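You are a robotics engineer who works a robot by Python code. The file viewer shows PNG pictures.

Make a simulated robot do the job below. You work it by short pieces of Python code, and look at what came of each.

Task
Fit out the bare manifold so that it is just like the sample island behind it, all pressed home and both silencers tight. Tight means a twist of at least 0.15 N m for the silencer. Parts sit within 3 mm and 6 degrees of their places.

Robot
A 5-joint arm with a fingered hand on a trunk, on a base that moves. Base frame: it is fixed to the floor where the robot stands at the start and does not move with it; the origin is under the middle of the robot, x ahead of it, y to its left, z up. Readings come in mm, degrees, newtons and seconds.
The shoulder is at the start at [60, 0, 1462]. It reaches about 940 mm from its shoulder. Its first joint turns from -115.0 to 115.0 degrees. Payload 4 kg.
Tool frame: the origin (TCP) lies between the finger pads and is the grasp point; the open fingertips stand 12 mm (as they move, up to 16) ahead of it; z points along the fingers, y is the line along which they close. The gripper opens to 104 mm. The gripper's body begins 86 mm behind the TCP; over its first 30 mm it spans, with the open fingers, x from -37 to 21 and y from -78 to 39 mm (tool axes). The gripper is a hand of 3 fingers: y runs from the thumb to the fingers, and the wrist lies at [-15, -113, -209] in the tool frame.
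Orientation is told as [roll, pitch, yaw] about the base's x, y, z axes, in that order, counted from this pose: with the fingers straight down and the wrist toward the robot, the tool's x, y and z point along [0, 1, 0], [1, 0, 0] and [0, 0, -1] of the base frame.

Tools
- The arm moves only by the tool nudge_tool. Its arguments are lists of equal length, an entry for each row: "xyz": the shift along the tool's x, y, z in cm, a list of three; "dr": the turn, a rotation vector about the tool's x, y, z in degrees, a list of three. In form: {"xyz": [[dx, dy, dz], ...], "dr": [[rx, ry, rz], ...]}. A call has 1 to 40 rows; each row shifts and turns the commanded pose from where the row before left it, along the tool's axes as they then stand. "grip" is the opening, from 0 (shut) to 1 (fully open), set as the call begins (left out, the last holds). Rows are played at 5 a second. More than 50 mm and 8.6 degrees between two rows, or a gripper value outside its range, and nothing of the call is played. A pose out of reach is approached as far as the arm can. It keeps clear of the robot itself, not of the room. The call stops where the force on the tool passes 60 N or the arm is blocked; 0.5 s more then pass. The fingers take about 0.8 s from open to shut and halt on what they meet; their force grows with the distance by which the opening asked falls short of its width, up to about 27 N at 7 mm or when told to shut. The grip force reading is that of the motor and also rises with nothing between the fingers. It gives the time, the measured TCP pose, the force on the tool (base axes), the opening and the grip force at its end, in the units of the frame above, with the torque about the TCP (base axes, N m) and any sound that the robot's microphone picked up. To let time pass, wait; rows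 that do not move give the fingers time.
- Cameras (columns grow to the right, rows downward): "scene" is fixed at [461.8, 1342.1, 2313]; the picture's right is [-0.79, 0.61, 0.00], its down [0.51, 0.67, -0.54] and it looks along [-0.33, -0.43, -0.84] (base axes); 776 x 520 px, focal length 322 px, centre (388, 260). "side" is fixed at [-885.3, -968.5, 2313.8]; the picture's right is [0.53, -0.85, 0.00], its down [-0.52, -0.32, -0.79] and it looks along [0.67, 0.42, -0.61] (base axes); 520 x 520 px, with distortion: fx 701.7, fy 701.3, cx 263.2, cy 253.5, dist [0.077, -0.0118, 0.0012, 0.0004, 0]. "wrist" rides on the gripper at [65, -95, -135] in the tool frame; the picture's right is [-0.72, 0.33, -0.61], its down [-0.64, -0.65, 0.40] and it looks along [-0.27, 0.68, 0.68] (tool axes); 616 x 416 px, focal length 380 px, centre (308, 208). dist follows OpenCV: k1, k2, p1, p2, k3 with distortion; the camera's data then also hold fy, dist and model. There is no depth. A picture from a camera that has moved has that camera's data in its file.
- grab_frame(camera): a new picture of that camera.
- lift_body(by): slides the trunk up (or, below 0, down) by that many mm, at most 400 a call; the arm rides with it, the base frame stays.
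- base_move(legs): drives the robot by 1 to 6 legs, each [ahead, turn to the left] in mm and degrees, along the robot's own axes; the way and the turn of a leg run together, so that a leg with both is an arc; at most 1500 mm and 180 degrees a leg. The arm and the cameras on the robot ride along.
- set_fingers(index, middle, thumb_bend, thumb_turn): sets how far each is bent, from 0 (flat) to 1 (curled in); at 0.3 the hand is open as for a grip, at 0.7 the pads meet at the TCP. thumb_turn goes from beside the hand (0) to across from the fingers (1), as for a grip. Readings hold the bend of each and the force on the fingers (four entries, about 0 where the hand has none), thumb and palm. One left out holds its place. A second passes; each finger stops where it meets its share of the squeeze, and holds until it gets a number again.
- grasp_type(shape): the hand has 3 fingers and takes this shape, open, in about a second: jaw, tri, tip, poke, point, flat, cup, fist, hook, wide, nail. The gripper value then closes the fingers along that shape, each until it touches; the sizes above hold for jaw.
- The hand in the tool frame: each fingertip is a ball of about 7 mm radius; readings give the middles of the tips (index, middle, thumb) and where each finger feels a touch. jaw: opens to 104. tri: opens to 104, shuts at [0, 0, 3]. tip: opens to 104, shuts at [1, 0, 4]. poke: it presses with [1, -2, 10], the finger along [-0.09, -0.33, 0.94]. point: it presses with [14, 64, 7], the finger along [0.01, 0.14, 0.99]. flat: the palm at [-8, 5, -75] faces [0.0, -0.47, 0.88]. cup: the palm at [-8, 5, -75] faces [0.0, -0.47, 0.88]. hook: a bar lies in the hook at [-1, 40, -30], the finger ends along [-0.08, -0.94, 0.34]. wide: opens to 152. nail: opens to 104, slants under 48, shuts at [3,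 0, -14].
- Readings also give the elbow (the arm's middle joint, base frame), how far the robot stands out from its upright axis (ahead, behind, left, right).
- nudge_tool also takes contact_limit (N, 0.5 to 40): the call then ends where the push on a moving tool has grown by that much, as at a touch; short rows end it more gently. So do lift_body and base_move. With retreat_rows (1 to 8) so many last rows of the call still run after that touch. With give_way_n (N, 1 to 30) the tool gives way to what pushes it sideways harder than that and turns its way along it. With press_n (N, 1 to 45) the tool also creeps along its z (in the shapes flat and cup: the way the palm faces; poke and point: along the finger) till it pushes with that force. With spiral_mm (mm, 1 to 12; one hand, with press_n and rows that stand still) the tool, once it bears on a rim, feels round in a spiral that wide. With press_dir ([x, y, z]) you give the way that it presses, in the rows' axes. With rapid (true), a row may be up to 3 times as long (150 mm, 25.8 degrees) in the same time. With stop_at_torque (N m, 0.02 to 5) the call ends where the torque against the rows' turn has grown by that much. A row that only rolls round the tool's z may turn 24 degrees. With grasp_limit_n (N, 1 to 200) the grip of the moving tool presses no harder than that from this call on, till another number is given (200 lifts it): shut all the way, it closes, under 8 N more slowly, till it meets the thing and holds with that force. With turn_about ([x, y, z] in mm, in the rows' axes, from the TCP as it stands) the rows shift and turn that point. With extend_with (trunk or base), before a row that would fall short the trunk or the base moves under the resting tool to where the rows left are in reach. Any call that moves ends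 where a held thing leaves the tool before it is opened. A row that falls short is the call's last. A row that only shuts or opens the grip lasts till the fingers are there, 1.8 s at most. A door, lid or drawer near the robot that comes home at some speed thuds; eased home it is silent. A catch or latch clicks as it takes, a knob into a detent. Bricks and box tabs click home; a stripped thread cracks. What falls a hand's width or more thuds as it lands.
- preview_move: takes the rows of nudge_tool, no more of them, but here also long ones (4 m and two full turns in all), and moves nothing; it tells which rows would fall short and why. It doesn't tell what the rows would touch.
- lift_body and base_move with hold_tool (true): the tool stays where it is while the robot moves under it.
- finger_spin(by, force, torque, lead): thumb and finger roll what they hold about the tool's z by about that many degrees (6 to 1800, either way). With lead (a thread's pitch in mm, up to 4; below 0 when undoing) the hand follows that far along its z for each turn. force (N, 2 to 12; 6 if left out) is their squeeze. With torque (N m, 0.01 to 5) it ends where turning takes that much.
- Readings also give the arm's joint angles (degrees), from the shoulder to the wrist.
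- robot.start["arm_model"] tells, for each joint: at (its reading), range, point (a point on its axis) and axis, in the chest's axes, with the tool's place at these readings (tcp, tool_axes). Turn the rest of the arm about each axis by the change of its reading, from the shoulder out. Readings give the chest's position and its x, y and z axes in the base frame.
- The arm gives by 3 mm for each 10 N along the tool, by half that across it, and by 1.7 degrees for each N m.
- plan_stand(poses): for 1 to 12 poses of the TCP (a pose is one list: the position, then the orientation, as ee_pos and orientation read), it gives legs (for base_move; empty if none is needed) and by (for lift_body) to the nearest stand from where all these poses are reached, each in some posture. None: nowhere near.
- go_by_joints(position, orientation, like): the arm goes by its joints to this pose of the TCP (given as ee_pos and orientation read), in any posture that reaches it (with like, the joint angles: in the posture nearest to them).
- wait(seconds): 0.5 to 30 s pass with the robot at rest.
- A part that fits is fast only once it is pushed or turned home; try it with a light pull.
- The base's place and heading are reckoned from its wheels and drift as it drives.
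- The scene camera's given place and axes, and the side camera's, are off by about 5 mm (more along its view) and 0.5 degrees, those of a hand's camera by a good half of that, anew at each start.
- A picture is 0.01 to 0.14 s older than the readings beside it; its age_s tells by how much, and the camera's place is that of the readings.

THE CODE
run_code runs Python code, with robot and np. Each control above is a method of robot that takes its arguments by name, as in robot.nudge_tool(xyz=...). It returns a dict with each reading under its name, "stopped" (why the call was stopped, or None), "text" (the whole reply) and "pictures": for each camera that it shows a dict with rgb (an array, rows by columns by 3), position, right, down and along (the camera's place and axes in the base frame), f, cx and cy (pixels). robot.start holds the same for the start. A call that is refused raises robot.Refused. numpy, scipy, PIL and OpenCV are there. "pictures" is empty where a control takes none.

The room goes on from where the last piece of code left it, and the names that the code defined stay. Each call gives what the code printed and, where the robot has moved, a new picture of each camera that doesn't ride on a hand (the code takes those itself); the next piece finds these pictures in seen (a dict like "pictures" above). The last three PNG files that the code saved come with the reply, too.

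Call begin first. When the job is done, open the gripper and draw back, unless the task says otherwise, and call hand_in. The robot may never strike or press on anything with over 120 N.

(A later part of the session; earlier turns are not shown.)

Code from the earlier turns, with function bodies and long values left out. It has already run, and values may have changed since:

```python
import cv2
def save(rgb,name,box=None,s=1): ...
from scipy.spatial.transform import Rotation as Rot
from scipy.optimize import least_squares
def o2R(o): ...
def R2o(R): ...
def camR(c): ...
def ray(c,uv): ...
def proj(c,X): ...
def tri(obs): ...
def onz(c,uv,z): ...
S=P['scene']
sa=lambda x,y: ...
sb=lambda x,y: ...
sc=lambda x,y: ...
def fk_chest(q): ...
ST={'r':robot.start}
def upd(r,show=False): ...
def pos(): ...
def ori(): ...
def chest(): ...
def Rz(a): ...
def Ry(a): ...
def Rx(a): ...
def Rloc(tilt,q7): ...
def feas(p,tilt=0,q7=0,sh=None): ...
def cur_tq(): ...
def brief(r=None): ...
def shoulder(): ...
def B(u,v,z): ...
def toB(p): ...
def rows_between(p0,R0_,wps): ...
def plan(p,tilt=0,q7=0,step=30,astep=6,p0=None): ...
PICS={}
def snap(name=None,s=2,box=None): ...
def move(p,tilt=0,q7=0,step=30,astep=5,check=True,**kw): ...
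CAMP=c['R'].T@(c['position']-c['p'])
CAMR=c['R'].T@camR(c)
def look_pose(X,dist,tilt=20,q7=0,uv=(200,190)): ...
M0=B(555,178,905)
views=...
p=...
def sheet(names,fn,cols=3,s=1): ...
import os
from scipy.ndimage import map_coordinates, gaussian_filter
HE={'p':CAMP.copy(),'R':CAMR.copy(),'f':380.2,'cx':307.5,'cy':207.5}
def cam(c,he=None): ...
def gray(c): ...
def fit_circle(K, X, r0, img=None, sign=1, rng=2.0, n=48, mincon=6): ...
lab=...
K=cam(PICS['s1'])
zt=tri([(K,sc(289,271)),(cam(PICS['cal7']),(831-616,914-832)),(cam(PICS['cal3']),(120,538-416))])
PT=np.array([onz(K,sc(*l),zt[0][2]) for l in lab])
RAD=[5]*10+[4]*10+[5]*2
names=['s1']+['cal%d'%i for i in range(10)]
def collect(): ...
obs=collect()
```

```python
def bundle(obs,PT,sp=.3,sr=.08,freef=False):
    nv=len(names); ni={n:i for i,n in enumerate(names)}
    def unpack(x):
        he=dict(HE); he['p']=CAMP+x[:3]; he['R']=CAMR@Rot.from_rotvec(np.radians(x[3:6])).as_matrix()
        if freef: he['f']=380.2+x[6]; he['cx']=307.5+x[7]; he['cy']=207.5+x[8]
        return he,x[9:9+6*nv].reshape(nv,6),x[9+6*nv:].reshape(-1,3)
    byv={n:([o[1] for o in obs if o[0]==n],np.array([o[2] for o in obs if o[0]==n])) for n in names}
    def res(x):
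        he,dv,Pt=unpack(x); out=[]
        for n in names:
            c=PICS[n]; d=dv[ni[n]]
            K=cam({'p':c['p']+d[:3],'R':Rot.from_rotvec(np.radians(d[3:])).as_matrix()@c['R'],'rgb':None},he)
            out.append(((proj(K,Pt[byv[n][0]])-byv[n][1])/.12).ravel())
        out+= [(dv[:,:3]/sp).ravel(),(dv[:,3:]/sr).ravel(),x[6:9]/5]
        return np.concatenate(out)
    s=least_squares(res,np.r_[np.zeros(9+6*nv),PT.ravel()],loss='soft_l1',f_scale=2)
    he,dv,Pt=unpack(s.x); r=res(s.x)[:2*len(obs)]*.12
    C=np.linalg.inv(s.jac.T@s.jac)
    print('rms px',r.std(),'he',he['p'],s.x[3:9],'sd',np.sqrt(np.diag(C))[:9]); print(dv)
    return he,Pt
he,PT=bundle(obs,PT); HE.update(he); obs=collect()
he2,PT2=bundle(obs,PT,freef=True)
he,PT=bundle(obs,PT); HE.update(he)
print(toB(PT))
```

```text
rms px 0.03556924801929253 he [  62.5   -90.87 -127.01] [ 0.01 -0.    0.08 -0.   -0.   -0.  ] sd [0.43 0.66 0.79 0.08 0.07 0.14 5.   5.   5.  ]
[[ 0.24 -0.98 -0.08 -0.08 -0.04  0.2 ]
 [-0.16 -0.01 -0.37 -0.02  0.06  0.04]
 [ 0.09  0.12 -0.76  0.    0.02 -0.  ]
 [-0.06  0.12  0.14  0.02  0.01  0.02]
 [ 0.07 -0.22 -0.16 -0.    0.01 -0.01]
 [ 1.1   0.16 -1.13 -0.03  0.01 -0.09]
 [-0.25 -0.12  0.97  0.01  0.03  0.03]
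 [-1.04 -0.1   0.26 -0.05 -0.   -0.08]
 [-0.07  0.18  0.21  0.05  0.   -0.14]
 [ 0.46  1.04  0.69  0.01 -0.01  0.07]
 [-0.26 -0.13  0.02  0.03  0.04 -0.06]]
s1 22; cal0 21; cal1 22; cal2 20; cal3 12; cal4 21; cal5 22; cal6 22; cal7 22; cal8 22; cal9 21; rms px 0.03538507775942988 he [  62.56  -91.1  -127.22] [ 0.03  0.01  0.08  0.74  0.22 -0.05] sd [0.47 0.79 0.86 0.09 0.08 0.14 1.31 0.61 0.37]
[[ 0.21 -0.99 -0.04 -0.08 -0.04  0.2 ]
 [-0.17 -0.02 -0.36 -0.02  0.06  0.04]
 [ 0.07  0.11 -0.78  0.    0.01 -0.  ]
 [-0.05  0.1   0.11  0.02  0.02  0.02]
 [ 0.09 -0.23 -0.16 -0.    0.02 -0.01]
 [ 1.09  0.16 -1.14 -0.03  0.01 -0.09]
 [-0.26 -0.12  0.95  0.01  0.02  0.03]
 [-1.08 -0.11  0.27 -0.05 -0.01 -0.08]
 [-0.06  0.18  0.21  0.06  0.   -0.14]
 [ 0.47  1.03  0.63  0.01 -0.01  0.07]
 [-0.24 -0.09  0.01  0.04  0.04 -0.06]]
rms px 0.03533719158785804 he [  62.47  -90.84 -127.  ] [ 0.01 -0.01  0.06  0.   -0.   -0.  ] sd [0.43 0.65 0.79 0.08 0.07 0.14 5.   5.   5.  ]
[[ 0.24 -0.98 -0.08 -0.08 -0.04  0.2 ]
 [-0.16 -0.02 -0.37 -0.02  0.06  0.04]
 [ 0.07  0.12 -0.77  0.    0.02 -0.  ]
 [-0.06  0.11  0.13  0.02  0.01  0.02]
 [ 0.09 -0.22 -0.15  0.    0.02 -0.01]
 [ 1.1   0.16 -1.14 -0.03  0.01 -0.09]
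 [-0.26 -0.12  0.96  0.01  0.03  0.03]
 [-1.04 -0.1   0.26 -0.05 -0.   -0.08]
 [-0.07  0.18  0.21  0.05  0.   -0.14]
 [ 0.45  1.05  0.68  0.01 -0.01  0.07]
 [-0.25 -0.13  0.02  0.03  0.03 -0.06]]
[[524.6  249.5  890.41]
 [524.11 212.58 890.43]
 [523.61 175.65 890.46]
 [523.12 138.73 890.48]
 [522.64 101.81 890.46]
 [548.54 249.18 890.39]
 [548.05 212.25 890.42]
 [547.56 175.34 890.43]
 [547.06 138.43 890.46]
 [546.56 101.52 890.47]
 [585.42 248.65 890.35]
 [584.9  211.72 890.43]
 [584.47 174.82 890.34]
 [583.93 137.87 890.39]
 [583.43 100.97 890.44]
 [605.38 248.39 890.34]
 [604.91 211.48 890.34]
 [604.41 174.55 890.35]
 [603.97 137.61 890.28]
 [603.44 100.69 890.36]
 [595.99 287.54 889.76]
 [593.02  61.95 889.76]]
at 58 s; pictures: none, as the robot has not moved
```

```python
for n in names+['tray1','tray2','samp1']:
    c=PICS[n]; print(n,c['R'].T@(c['position']-c['p']),np.degrees(Rot.from_matrix(CAMR.T@c['R'].T@camR(c)).as_rotvec()),c['base'][0], c['age_s'])
for i in range(3):
    r=robot.wait(seconds=0.5); print(r['ee_pos'],r['orientation'],r['joint angles'],r['chest position'],robot.grab_frame(camera='wrist')['pictures']['wrist']['position'])
```

```text
s1 [  62.6   -94.25 -134.26] [-0.  0.  0.] [   0.3    0.7 1462.4] 0.108
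cal0 [  64.51  -95.19 -132.61] [-0.06 -0.08  0.01] [   1.     0.2 1462.6] 0.079
cal1 [  64.27  -95.07 -132.17] [-0.04 -0.02  0.02] [   0.9    0.1 1462.6] 0.11
cal2 [  64.96  -93.41 -133.95] [-0.07 -0.13  0.16] [   0.9    0.1 1462.6] 0.107
cal3 [  64.4   -95.22 -133.22] [-0.12 -0.12  0.08] [   0.9    0.1 1462.6] 0.103
cal4 [  66.01  -93.61 -133.  ] [-0.22 -0.03  0.21] [   0.9    0.1 1462.6] 0.099
cal5 [  64.79  -94.64 -134.15] [-0.11 -0.02 -0.09] [   1.     0.1 1462.6] 0.078
cal6 [  65.09  -94.27 -133.03] [-0.06 -0.06  0.21] [   0.9    0.1 1462.6] 0.09
cal7 [  64.13  -95.02 -135.2 ] [-0.14 -0.1   0.29] [   1.     0.1 1462.6] 0.083
cal8 [  65.52  -94.51 -135.55] [-0.07 -0.13 -0.01] [   1.     0.1 1462.6] 0.096
cal9 [  63.23  -93.81 -134.23] [ 0.01 -0.15  0.2 ] [   1.     0.1 1462.6] 0.093
tray1 [  64.57  -94.84 -134.63] [-0.04  0.09  0.24] [   0.5    0.3 1462.4] 0.099
tray2 [  63.92  -94.25 -134.91] [ 0.04 -0.09  0.14] [   0.6    0.1 1462.4] 0.098
samp1 [  65.48  -94.63 -134.78] [ 0.1  -0.16 -0.09] [   0.2    0.3 1462.4] 0.089
[501.2, -69.3, 1112.4] [-0.1, 30.2, -16.7] [91.7, 53.3, 0.0, 95.9, 0.0, 24.0, 0.2] [1.0, 0.1, 1462.6] [ 506.4   -4.6 1275.4]
[501.2, -69.3, 1112.4] [-0.1, 30.2, -16.7] [91.7, 53.3, 0.0, 95.9, 0.0, 24.0, 0.2] [1.0, 0.1, 1462.6] [ 506.4   -4.6 1275.4]
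[501.2, -69.3, 1112.4] [-0.1, 30.2, -16.7] [91.7, 53.3, 0.0, 95.9, 0.0, 24.0, 0.2] [1.0, 0.1, 1462.6] [ 506.4   -4.6 1275.4]
at 60 s; pictures: scene, side
```

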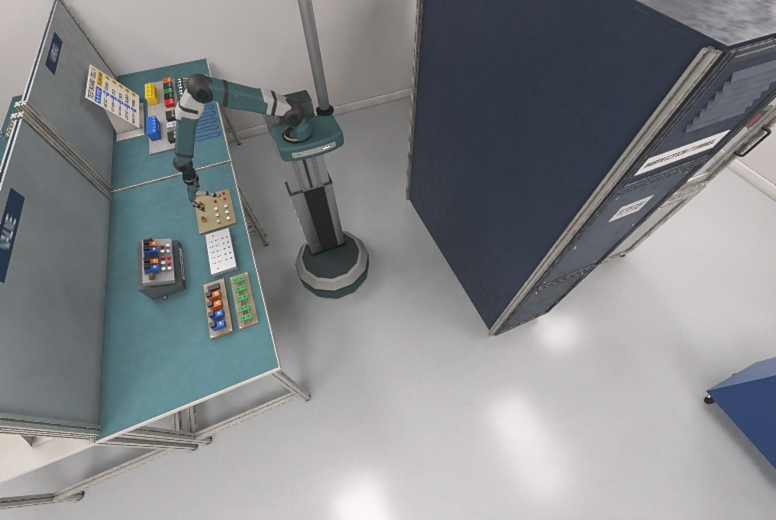

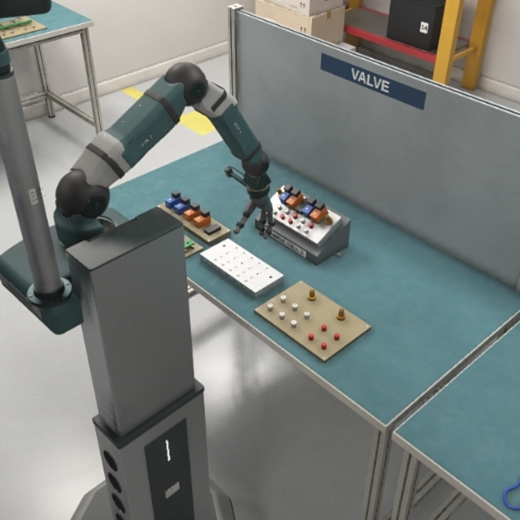

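```python
allp=[];allr=[]
for n,c in PICS.items():
    allp.append(c['R'].T@(c['position']-c['p'])); allr.append(Rot.from_matrix(CAMR.T@c['R'].T@camR(c)).as_rotvec())
CAMP=np.mean(allp,0); CAMR=CAMR@Rot.from_rotvec(np.mean(allr,0)).as_matrix(); print(CAMP,np.std(allp,0),CAMR)
for n,c in PICS.items():
    c['p_read'],c['R_read']=c['p'],c['R']
    c['R']=camR(c)@CAMR.T; c['p']=c['position']-c['R']@CAMP
he3,PT3=bundle(obs,PT)
print(toB(PT3))
```

```text
[  64.44  -94.67 -133.98] [0.82 0.69 0.9 ] [[-0.72 -0.64 -0.27]
 [ 0.33 -0.65  0.68]
 [-0.61  0.4   0.68]]
rms px 0.034556455603238584 he [  62.24  -89.96 -126.11] [ 0.19  0.08 -0.16  0.    0.    0.  ] sd [0.43 0.68 0.82 0.08 0.07 0.14 5.   5.   5.  ]
[[-0.09  0.82 -0.49  0.07  0.06  0.11]
 [ 0.68 -0.11  0.28 -0.02 -0.05 -0.05]
 [ 0.11  0.46  0.09  0.07 -0.   -0.04]
 [-0.22 -0.36  0.99 -0.06  0.02  0.06]
 [ 0.12 -0.14 -0.12  0.01 -0.01  0.  ]
 [ 0.58 -0.36 -0.1  -0.06 -0.06  0.05]
 [-0.12 -0.25  0.61  0.05 -0.   -0.14]
 [-1.79 -0.17  0.55 -0.06  0.    0.03]
 [ 0.19 -0.03 -0.98 -0.04 -0.04  0.03]
 [ 0.02  0.2  -1.1  -0.   -0.01 -0.04]
 [-0.37  0.27 -0.07  0.06  0.09  0.01]]
[[525.48 249.68 888.58]
 [525.08 212.7  888.64]
 [524.66 175.71 888.72]
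 [524.26 138.74 888.79]
 [523.86 101.78 888.82]
 [549.47 249.42 888.56]
 [549.06 212.42 888.64]
 [548.64 175.46 888.71]
 [548.23 138.5  888.8 ]
 [547.8  101.55 888.87]
 [586.41 248.98 888.56]
 [585.97 211.98 888.7 ]
 [585.61 175.02 888.67]
 [585.13 138.03 888.78]
 [584.69 101.1  888.91]
 [606.41 248.77 888.54]
 [606.01 211.79 888.61]
 [605.57 174.8  888.71]
 [605.19 137.82 888.71]
 [604.71 100.87 888.88]
 [596.93 287.98 887.89]
 [594.35  62.1  888.35]]
at 60 s; pictures: none, as the robot has not moved
```

```python
def ravg(Ra,Rb): return Ra@Rot.from_rotvec(.5*Rot.from_matrix(Ra.T@Rb).as_rotvec()).as_matrix()
for n,c in PICS.items():
    c['R']=ravg(c['R'],c['R_read']); c['p']=(c['p']+c['p_read'])/2
def snap(name=None,s=2,box=None,show=True):
    c=dict(robot.grab_frame(camera='wrist')['pictures']['wrist'])
    Rc=camR(c)@CAMR.T; pc=c['position']-Rc@CAMP
    c['p_read']=pos(); c['R_read']=ori(); c['p']=(pc+pos())/2; c['R']=ravg(Rc,ori())
    c['q']=list(ST['r']['joint angles']); c['base']=chest(); c['r']=ST['r']
    if name:
        PICS[name]=c
        if show: save(c['rgb'],name+'.png',box,s)
    return c
MP=np.array([[x,(2-i)*37,0] for x in(-71,-47,-10,10) for i in range(5)]+[[0,113,0],[0,-113,0]],float)
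# check nominal geometry against free fit
A=PT3[:20]-PT3[:20].mean(0);Bm=MP[:20]-MP[:20].mean(0)
Rm,_=Rot.align_vectors(A,Bm); loc=Rm.inv().apply(PT3-PT3[:20].mean(0))+MP[:20].mean(0); print(loc)
def pnp(ids,uv,Rg,tg,P_=None):
    # returns pose of object in the camera frame
    P_=MP if P_ is None else P_
    def res(x):
        q=P_[ids]@(Rot.from_rotvec(x[:3]).as_matrix()@Rg).T+tg+x[3:]
        return (np.c_[HE['cx']+HE['f']*q[:,0]/q[:,2],HE['cy']+HE['f']*q[:,1]/q[:,2]]-uv).ravel()
    s=least_squares(res,np.zeros(6),loss='soft_l1',f_scale=.15)
    return Rot.from_rotvec(s.x[:3]).as_matrix()@Rg,tg+s.x[3:],res(s.x).std()
MR=Rm.as_matrix(); MT=PT3[:20].mean(0)-MR@MP[:20].mean(0)
CP={}
for n in names:
    K=cam(PICS[n]); ids=[o[1] for o in obs if o[0]==n and o[1]<20]; uv=np.array([o[2] for o in obs if o[0]==n and o[1]<20])
    CP[n]=pnp(ids,uv,camR(K).T@MR,camR(K).T@(MT-K['position']))
def res(x):
    hp=CAMP+x[:3];hR=CAMR@Rot.from_rotvec(np.radians(x[3:6])).as_matrix(); mt=MT+x[6:9]; mR=Rz(x[9]); out=[]
    for n in names:
        Ro,to,_=CP[n]; Rc=mR@Ro.T; pc=mt-Rc@to; Rt=Rc@hR.T; pt=pc-Rt@hp
        out+=[(pt-PICS[n]['p'])/.5,np.degrees(Rot.from_matrix(Rt@PICS[n]['R'].T).as_rotvec())/.07]
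    return np.concatenate(out)
s=least_squares(res,np.r_[np.zeros(9),-15]); print(s.x,np.sqrt(np.diag(np.linalg.inv(s.jac.T@s.jac)))); print(res(s.x).reshape(-1,6)*[.5,.5,.5,.07,.07,.07],[round(CP[n][2],3) for n in names])
HE['p']=CAMP+s.x[:3];HE['R']=CAMR@Rot.from_rotvec(np.radians(s.x[3:6])).as_matrix(); MT=MT+s.x[6:9]; MYAW=s.x[9]; MR=Rz(MYAW)
print(HE,MT,MYAW)
def camM(n):
    Ro,to,_=CP[n]; R=Ro.T
    return {'position':-R@to,'right':R[:,0],'down':R[:,1],'along':R[:,2],'f':HE['f'],'cx':HE['cx'],'cy':HE['cy'],'rgb':PICS[n]['rgb']}
def rect(K,x0,x1,y0,y1,z,s=6,R=np.eye(3),t=np.zeros(3)):
    xs=np.arange(x1,x0,-1/s);ys=np.arange(y1,y0,-1/s); X,Y=np.meshgrid(xs,ys,indexing='ij')
    uv=proj(K,np.stack([X,Y,np.full_like(X,z)],-1).reshape(-1,3)@R.T+t).reshape(*X.shape,2).astype(np.float32)
    return cv2.remap(K['rgb'],uv[...,0],uv[...,1],cv2.INTER_CUBIC)
save(np.vstack([rect(camM(n),-35,40,-10,130,0,8) for n in('cal8','cal3','cal2')]),'a.png')
```

```text
[[ -70.97   73.96    0.01]
 [ -70.96   36.98   -0.  ]
 [ -70.95   -0.01    0.01]
 [ -70.94  -36.99   -0.  ]
 [ -70.92  -73.95   -0.04]
 [ -46.98   73.97   -0.  ]
 [ -46.98   36.97    0.  ]
 [ -46.97    0.     -0.  ]
 [ -46.96  -36.96    0.01]
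 [ -46.97  -73.91    0.01]
 [ -10.04   73.95   -0.  ]
 [ -10.06   36.95    0.06]
 [ -10.     -0.01   -0.03]
 [ -10.06  -37.01    0.  ]
 [ -10.08  -73.94    0.05]
 [   9.96   73.96   -0.01]
 [   9.99   36.98   -0.02]
 [   9.96   -0.01    0.  ]
 [   9.99  -36.99   -0.07]
 [   9.94  -73.94    0.03]
 [   0.04  113.06   -0.59]
 [   0.02 -112.83   -0.58]]
[ -2.39   3.89   7.2    0.19   0.09   0.    -0.27  -0.17   0.97 -15.37] [0.35 0.43 0.53 0.04 0.02 0.06 0.33 0.36 0.59 0.07]
[[-0.02 -0.18 -0.35  0.02 -0.05  0.17]
 [ 0.36 -0.01  0.03 -0.03  0.01 -0.01]
 [ 0.24  0.38 -0.38  0.02  0.   -0.04]
 [ 0.2  -0.2   0.7   0.03  0.12  0.06]
 [ 0.34 -0.17 -0.17  0.02  0.04 -0.03]
 [ 1.06 -0.09 -0.6  -0.01 -0.03 -0.01]
 [-0.25 -0.33  0.9   0.03 -0.02 -0.05]
 [-1.21 -0.17  0.46 -0.   -0.04  0.  ]
 [-0.17  0.12 -0.17 -0.1  -0.11 -0.05]
 [ 0.44  0.68 -0.22 -0.02 -0.02 -0.01]
 [-0.97 -0.05 -0.19  0.07 -0.07 -0.03]] [np.float64(0.041), np.float64(0.038), np.float64(0.046), np.float64(0.03), np.float64(0.046), np.float64(0.034), np.float64(0.04), np.float64(0.034), np.float64(0.033), np.float64(0.029), np.float64(0.045)]
{'p': array([  62.05,  -90.78, -126.79]), 'R': array([[-0.72, -0.64, -0.27],
       [ 0.32, -0.65,  0.69],
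       [-0.61,  0.41,  0.68]]), 'f': 380.2, 'cx': 307.5, 'cy': 207.5} [620.2   18.97 889.67] -15.372494326718813
at 60 s; pictures: a.png
```

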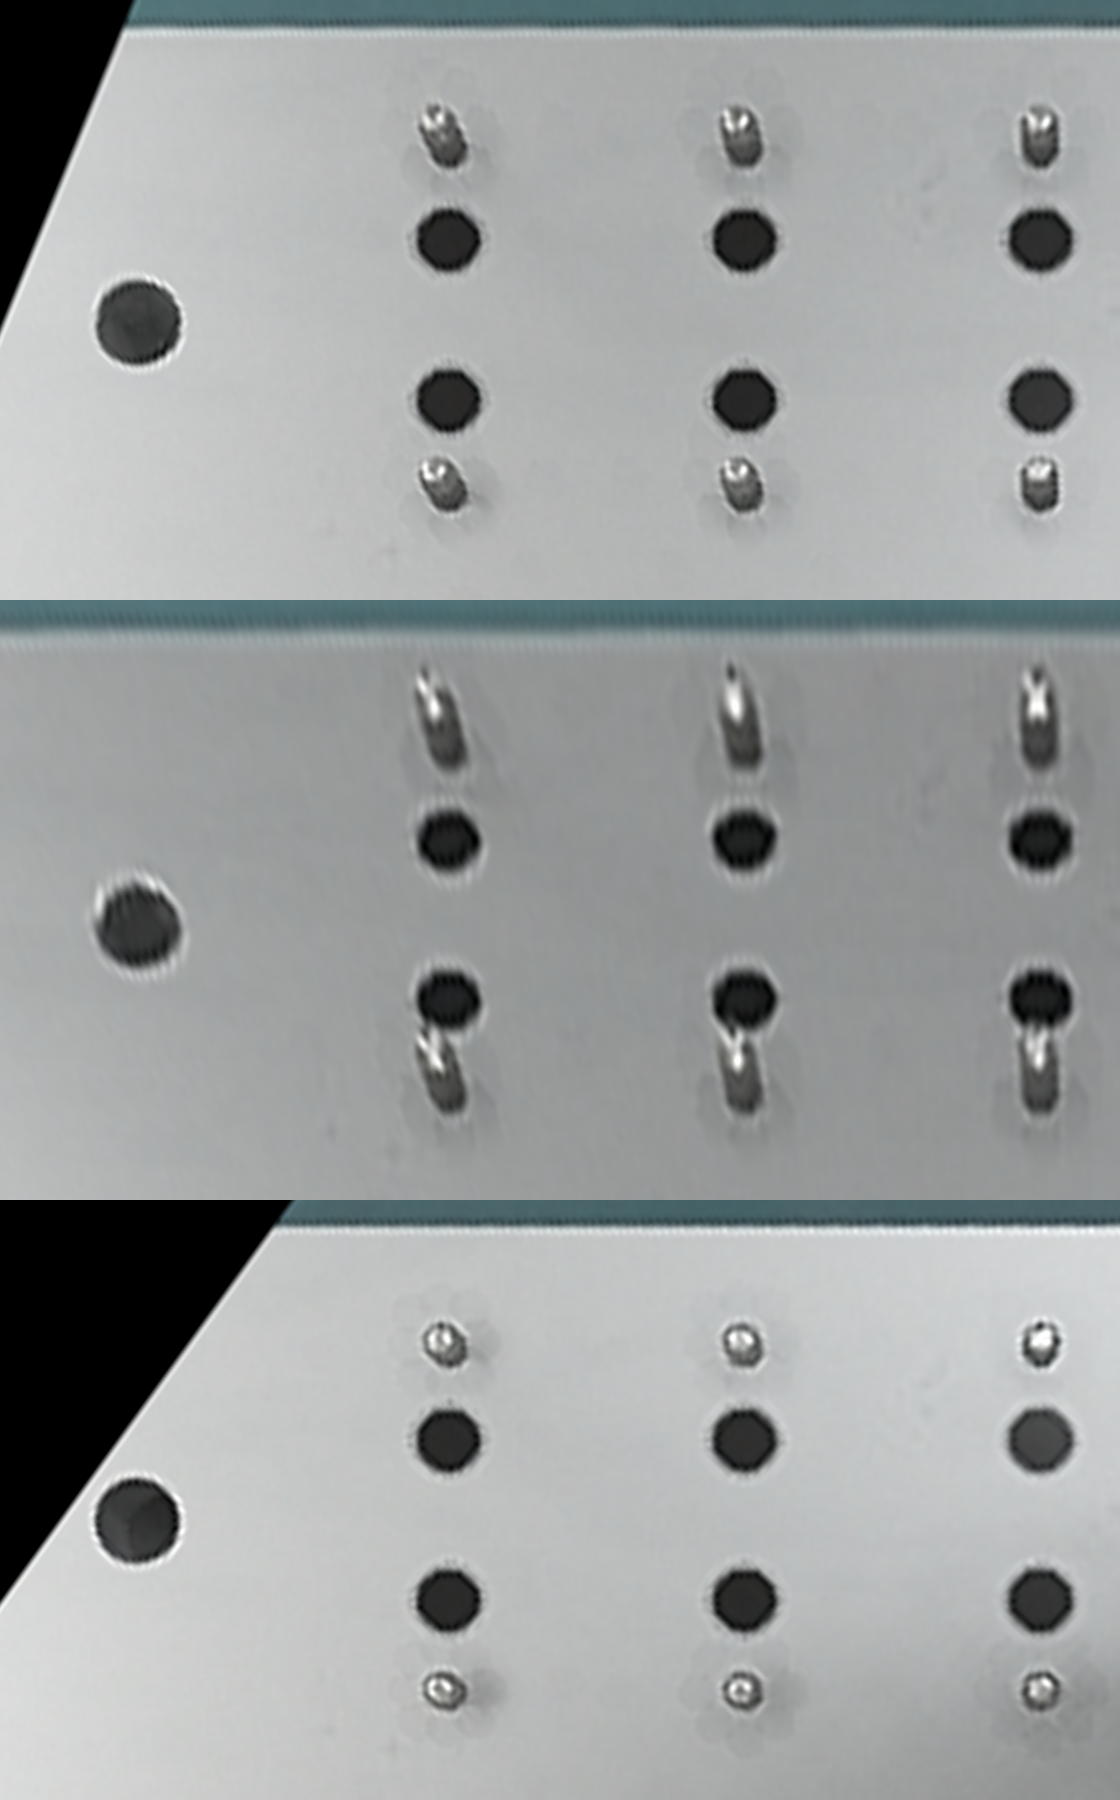

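```python
BA=MYAW
s25=lambda x,y:(x/2.5-.5,y/2.5-.5)
K1,K2,K3=[cam(PICS[n]) for n in('tray1','tray2','tray3')]
def toM(p): return (np.array(p)-MT)@MR
def M2W(p): return MT+np.array(p,float)@MR.T
def T(*o):
    X,e=tri([(k,s25(*uv)) for k,uv in o]); return toM(X),e
g1=[[(173,168),(214,163),(283,155),(321,151)],[(229,327),(269,320),(336,308),(372,301)],[(287,509),(326,498),(390,482),(426,472)],[(342,675),(380,662),(443,640),(478,629)],[(397,839),(433,823),(494,797),(528,784)]]
g2=[[(241,48),(288,52),(364,56),(405,59)],[(306,226),(352,224),(427,221),(466,219)],[(378,439),(424,430),(496,417),(535,411)],[(451,646),(495,632),(566,608),(603,597)],[(527,862),(570,842),(638,807),(675,790)]]
for a,b in zip(g1,g2):
    print([T((K1,p),(K2,q)) for p,q in zip(a,b)])
print('buttons')
for a,b,c_ in [((585,84),(689,16),(194,53)),((634,241),(751,171),(284,229)),((683,396),(816,331),(377,411))]:
    print(T((K1,a),(K2,b),(K3,c_)))
print(T((K1,(731,548)),(K3,(474,602))))
print('valve3 top front-left',T((K1,(631,367)),(K2,(763,297)),(K3,(301,378))))
print('valve3 top front-right',T((K1,(656,442)),(K2,(791,382)),(K3,(346,475))))
print('valve3 bot front-right',T((K1,(637,457)),(K2,(746,416)),(K3,(315,521))))
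print('valve3 bot front-left',T((K1,(611,386)),(K2,(716,340)),(K3,(271,430))))
print('valve3 top back-right',T((K2,(914,357)),(K3,(527,427))))
print('coil top FL',T((K1,(733,342)),(K2,(874,267)),(K3,(448,326))))
print('coil top BL',T((K1,(794,327)),(K2,(925,262)),(K3,(517,320))))
print('coil top BR',T((K1,(813,389)),(K2,(950,326)),(K3,(552,389))))
print('coil top FR',T((K1,(753,406)),(K2,(903,337)),(K3,(486,404))))
print('plate top FL',T((K1,(713,666)),(K3,(473,792))),'BL',T((K1,(838,622)),(K3,(636,702))),'FR',T((K1,(738,742)),(K3,(521,891))))
print('plate bot FL',T((K1,(701,672)),(K3,(453,805))))
print('gasket tray corner',T((K1,(375,944)),(K2,(489,1027))), T((K1,(341,73)),(K2,(410,2))))
print('valve tray screw',T((K1,(700,806)),(K3,(481,1007))))
print('gasket corners',T((K1,(256,467)),(K2,(339,392))),T((K1,(286,555)),(K2,(376,497))),T((K1,(432,429)),(K2,(541,362))),T((K1,(457,508)),(K2,(571,453))))
```

```text
[(array([-107.99,  431.6 ,   -0.63]), [0.1, 0.1]), (array([-96.7 , 431.93,  -1.26]), [0.2, 0.2]), (array([-77.05, 432.04,  -1.09]), [0.1, 0.1]), (array([-65.73, 431.95,  -1.08]), [0.2, 0.2])]
[(array([-107.05,  381.9 ,   -1.75]), [0.1, 0.1]), (array([-95.8 , 381.86,  -1.65]), [0.1, 0.1]), (array([-76.04, 381.84,  -1.59]), [0.1, 0.1]), (array([-64.89, 382.02,  -1.63]), [0.1, 0.1])]
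[(array([-107.61,  323.94,   -1.92]), [0.0, 0.0]), (array([-96.13, 324.15,  -1.75]), [0.0, 0.0]), (array([-76.79, 324.02,  -1.37]), [0.0, 0.0]), (array([-65.11, 324.21,  -2.32]), [0.1, 0.1])]
[(array([-107.51,  270.02,   -2.02]), [0.1, 0.1]), (array([-96.03, 270.02,  -2.62]), [0.1, 0.1]), (array([-76.11, 270.27,  -2.72]), [0.0, 0.0]), (array([-64.59, 270.04,  -3.59]), [0.0, 0.0])]
[(array([-107.25,  215.88,   -2.6 ]), [0.4, 0.4]), (array([-95.9 , 215.82,  -2.97]), [0.0, 0.0]), (array([-76.01, 216.01,  -3.3 ]), [0.1, 0.1]), (array([-64.58, 215.69,  -3.25]), [0.1, 0.1])]
buttons
(array([ 18.69, 433.14,  25.13]), [0.9, 0.3, 1.0])
(array([ 19.03, 379.01,  24.65]), [0.8, 0.2, 1.0])
(array([ 19.11, 324.55,  24.89]), [0.7, 0.2, 0.8])
(array([ 18.95, 270.27,  25.75]), [0.6, 0.6])
valve3 top front-left (array([  5.7 , 338.16,  22.84]), [1.2, 0.1, 1.4])
valve3 top front-right (array([  7.25, 312.26,  18.84]), [0.8, 0.3, 0.9])
valve3 bot front-right (array([  7.24, 311.33,  -6.86]), [0.4, 0.4, 0.4])
valve3 bot front-left (array([  6.02, 338.06,  -5.3 ]), [0.8, 0.4, 1.2])
valve3 top back-right (array([ 62.67, 312.72,  19.54]), [0.5, 0.5])
coil top FL (array([ 35.83, 335.64,  42.04]), [1.7, 0.8, 2.4])
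coil top BL (array([ 59.13, 335.74,  41.29]), [1.0, 0.1, 1.0])
coil top BR (array([ 59.21, 313.91,  40.77]), [0.7, 0.4, 0.8])
coil top FR (array([ 36.14, 313.15,  41.42]), [1.7, 0.9, 1.9])
plate top FL (array([  9.83, 229.74,  -1.25]), [0.8, 0.8]) BL (array([ 58.  , 229.88,  10.43]), [0.9, 0.9]) FR (array([  7.07, 202.73,   5.78]), [0.1, 0.1])
plate bot FL (array([  5.28, 229.09,  -3.79]), [0.4, 0.4])
gasket tray corner (array([-123.  ,  183.18,  -18.9 ]), [0.3, 0.3]) (array([-50.01, 463.98, -15.55]), [0.2, 0.2])
valve tray screw (array([-11.29, 185.21,  -0.07]), [0.3, 0.3])
gasket corners (array([-111.96,  338.83,   -4.96]), [0.3, 0.3]) (array([-111.87,  310.52,   -4.48]), [0.0, 0.0]) (array([-59.45, 337.  ,   0.  ]), [0.2, 0.2]) (array([-59.4 , 310.32,  -1.93]), [0.1, 0.1])
at 60 s; pictures: none, as the robot has not moved
```

```python
X=M2W([-45,-300,-5])
for i,(t,q,d,uv) in enumerate([(30,0,340,(200,175)),(0,0,300,(200,175)),(15,45,300,(200,175))]):
    p=look_pose(X,d,t,q,uv); print(toM(p))
    R=feas(p,t,q); low=min((p+R@np.array(k))[2] for k in ([0,-68,11],[6,74,11],[-11,74,11],[65,-95,-135]))
    if low<960: p[2]+=960-low
    try: move(p,t,q)
    except RuntimeError as e: print(str(e)[:200]); continue
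    upd(robot.wait(seconds=0.5)); brief(); snap('fit%d'%i,2.5)
```

```text
[-102.85 -340.46  167.97]
would fall short: row 7, 8 (row 7: joint 1 at its end (1 is at the shoulder); short by 13.0 mm and 1.0 degrees; no clear posture reaches the last pose from here; with extend_with the robot looks for a
[-154.41 -316.07   96.11]
would fall short: row 8, 9 (row 8: joint 1 at its end (1 is at the shoulder); short by 13.0 mm and 2.0 degrees; no clear posture reaches the last pose from here; with extend_with the robot looks for a
[-150.02 -289.62  101.37]
would fall short: row 13, 14 (row 13: joint 1 at its end (1 is at the shoulder); short by 16.0 mm and 5.0 degrees; no clear posture reaches the last pose from here; with extend_with the robot looks fo
at 60 s; pictures: scene, side
```

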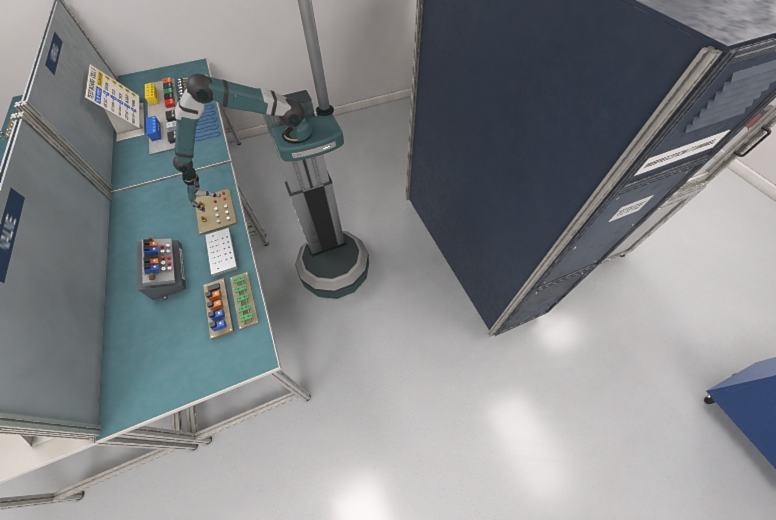

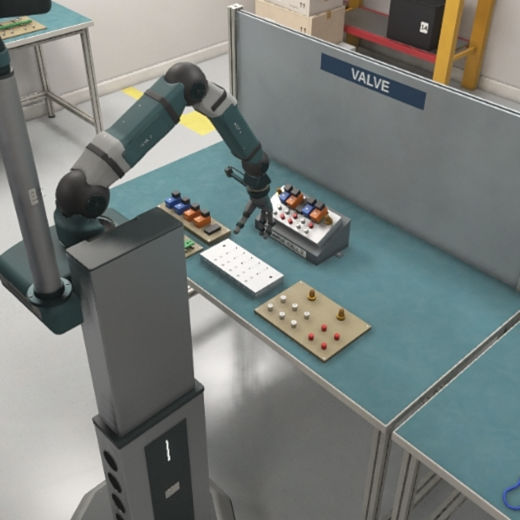

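```python
print('wall',toM(onz(S,(330,110),0)),toM(onz(S,(410,97),0)),'cabinet',toM(onz(S,(410,200),0)),toM(onz(S,(492,333),0)),'shoulder',toM(shoulder()))
MRAD=[5]*10+[4]*10+[5.37]*2
HIDE=set()
def mkcam(R,p,rgb): return {'position':p,'right':R[:,0],'down':R[:,1],'along':R[:,2],'f':HE['f'],'cx':HE['cx'],'cy':HE['cy'],'rgb':rgb}
def camM_prior(c):
    K=cam(c); return mkcam(MR.T@camR(K),toM(K['position']),c['rgb'])
def coarse(K,ids,rng=12):
    img=gray(K); best=None; th=np.linspace(0,2*np.pi,12,endpoint=False); ring=np.c_[np.cos(th),np.sin(th),0*th]
    Pi=np.array([MP[j]+ring*MRAD[j]*.6 for j in ids]); Po=np.array([MP[j]+ring*(MRAD[j]+1.8) for j in ids])
    def samp(P_):
        uv=proj(K,P_.reshape(-1,3)); return map_coordinates(img,[uv[:,1],uv[:,0]],order=1,mode='nearest').reshape(len(ids),-1)
    for dx in np.arange(-rng,rng+.1,1):
        for dy in np.arange(-rng,rng+.1,1):
            d=np.array([dx,dy,0]); s=np.clip(samp(Po+d).min(1)-samp(Pi+d).max(1),0,40).sum()
            if best is None or s>best[0]: best=(s,d)
    return best[1]
def locate(c,rng=8,verbose=False,ids=None):
    K=camM_prior(c); ids0=[j for j in range(20) if j not in HIDE] if ids is None else ids
    if rng: K['position']=K['position']-coarse(K,ids0,rng)
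    img=gray(K); K0=K
    for it in range(2):
        ii=[];uv=[]
        for j in ids0:
            f=fit_circle(K,MP[j],MRAD[j],img,rng=2.0 if it==0 else 1.3)
            if f and f[2]<.16 and abs(f[1]-MRAD[j]-.05)<.3: ii.append(j); uv.append(proj(K,f[0])[0])
        if len(ii)<3: print('locate: too few',ii); return None
        uv=np.array(uv); Rp=camR(K0); pp=K0['position']
        def mk(x): return mkcam(Rot.from_rotvec(np.radians(x[3:])).as_matrix()@Rp,pp+x[:3],c['rgb'])
        def res(x): return np.r_[((proj(mk(x),MP[ii])-uv)/.06).ravel(),x[:3]/3,x[3:5]/.1,x[5]/.5]
        s=least_squares(res,np.zeros(6),loss='soft_l1',f_scale=2); K=mk(s.x)
    K['n']=len(ii); K['ids']=ii; K['rms']=float((proj(K,MP[ii])-uv).std())
    K['Rt']=camR(K)@HE['R'].T; K['pt']=K['position']-K['Rt']@HE['p']
    if verbose: print('loc n',K['n'],'rms %.3f'%K['rms'],'tcpM',K['pt'],'ori',R2o(K['Rt']),'vs read',toM(c['p'])-K['pt'])
    return K
def register(c,K=None,w=1.0,wy=None):
    global MT,MR,MYAW
    K=K or locate(c,verbose=True); wy=w if wy is None else wy
    dy=np.degrees(Rot.from_matrix(c['R']@K['Rt'].T).as_rotvec())[2]
    MYAW=MYAW+wy*(dy-MYAW); MR=Rz(MYAW)
    MT=MT+(w if w==1 else w)*((c['p']-MR@K['pt'])-MT)
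    print('reg',MT,round(MYAW,2)); return K
K=locate(PICS['cal9'],verbose=True)
r=upd(robot.base_move(legs=[[-200,0]])); brief()
X=M2W([-45,-300,-5])
for i,(t,q,d,uv) in enumerate([(30,0,340,(200,175)),(0,0,300,(200,175)),(15,45,300,(200,175))]):
    p=look_pose(X,d,t,q,uv); print(toM(p))
    R=feas(p,t,q); low=min((p+R@np.array(k))[2] for k in ([0,-68,11],[6,74,11],[-11,74,11],[65,-95,-135]))
    if low<960: p[2]+=960-low
    try: move(p,t,q)
    except RuntimeError as e: print(str(e)[:200]); continue
    upd(robot.wait(seconds=0.5)); brief(); snap('fit%d'%i,2.5)
```

```text
wall [-1219.77 -2399.86  -889.67] [-2232.93 -2286.88  -889.67] cabinet [-1515.67  -691.98  -889.67] [-1534.04   755.29  -889.67] shoulder [-592.67 -122.34  572.93]
loc n 20 rms 0.044 tcpM [ -91.74 -117.31  222.34] ori [ 0.06 30.16 -1.31] vs read [0.83 0.22 0.1 ]
t 61.9 p [450.1, -271.4, 1112.2] o [0.1, 30.1, -17.0] F [-0.2, -0.2, 0.2] M [0.02, 0.0, 0.0] w 103.5 gf 0.0 stop None q [91.8, 53.3, 0.0, 95.9, 0.0, 23.9, 0.1] base [-50.4, -198.7, 75.0]
[ -85.   -358.18  167.97]
t 63.5 p [442.4, -301.5, 1056.8] o [-0.1, 29.8, -20.0] F [0.6, -0.4, 0.3] M [0.0, 0.02, -0.02] w 103.5 gf 0.1 stop None q [95.6, 61.0, 0.0, 91.8, 0.0, 20.0, -0.5] base [-50.4, -198.6, 75.0]
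[-141.97 -353.14   96.11]
t 65.6 p [389.2, -284.2, 986.6] o [0.1, 0.5, -20.9] F [0.0, -0.4, 0.4] M [-0.01, -0.01, 0.01] w 103.5 gf 0.1 stop None q [95.8, 68.3, 0.0, 116.5, 0.0, -41.5, 0.1] base [-50.4, -198.6, 75.0]
[-147.05 -326.89  101.37]
t 68.5 p [392.5, -257.7, 999.3] o [16.7, 20.1, -57.1] F [0.5, 0.3, -0.3] M [0.0, -0.05, -0.01] w 103.5 gf 0.0 stop None q [95.1, 64.3, 0.0, 114.7, 0.0, -21.3, 45.1] base [-50.4, -198.6, 75.0]
at 68 s; pictures: scene, side, fit0.png, fit1.png, fit2.png
```

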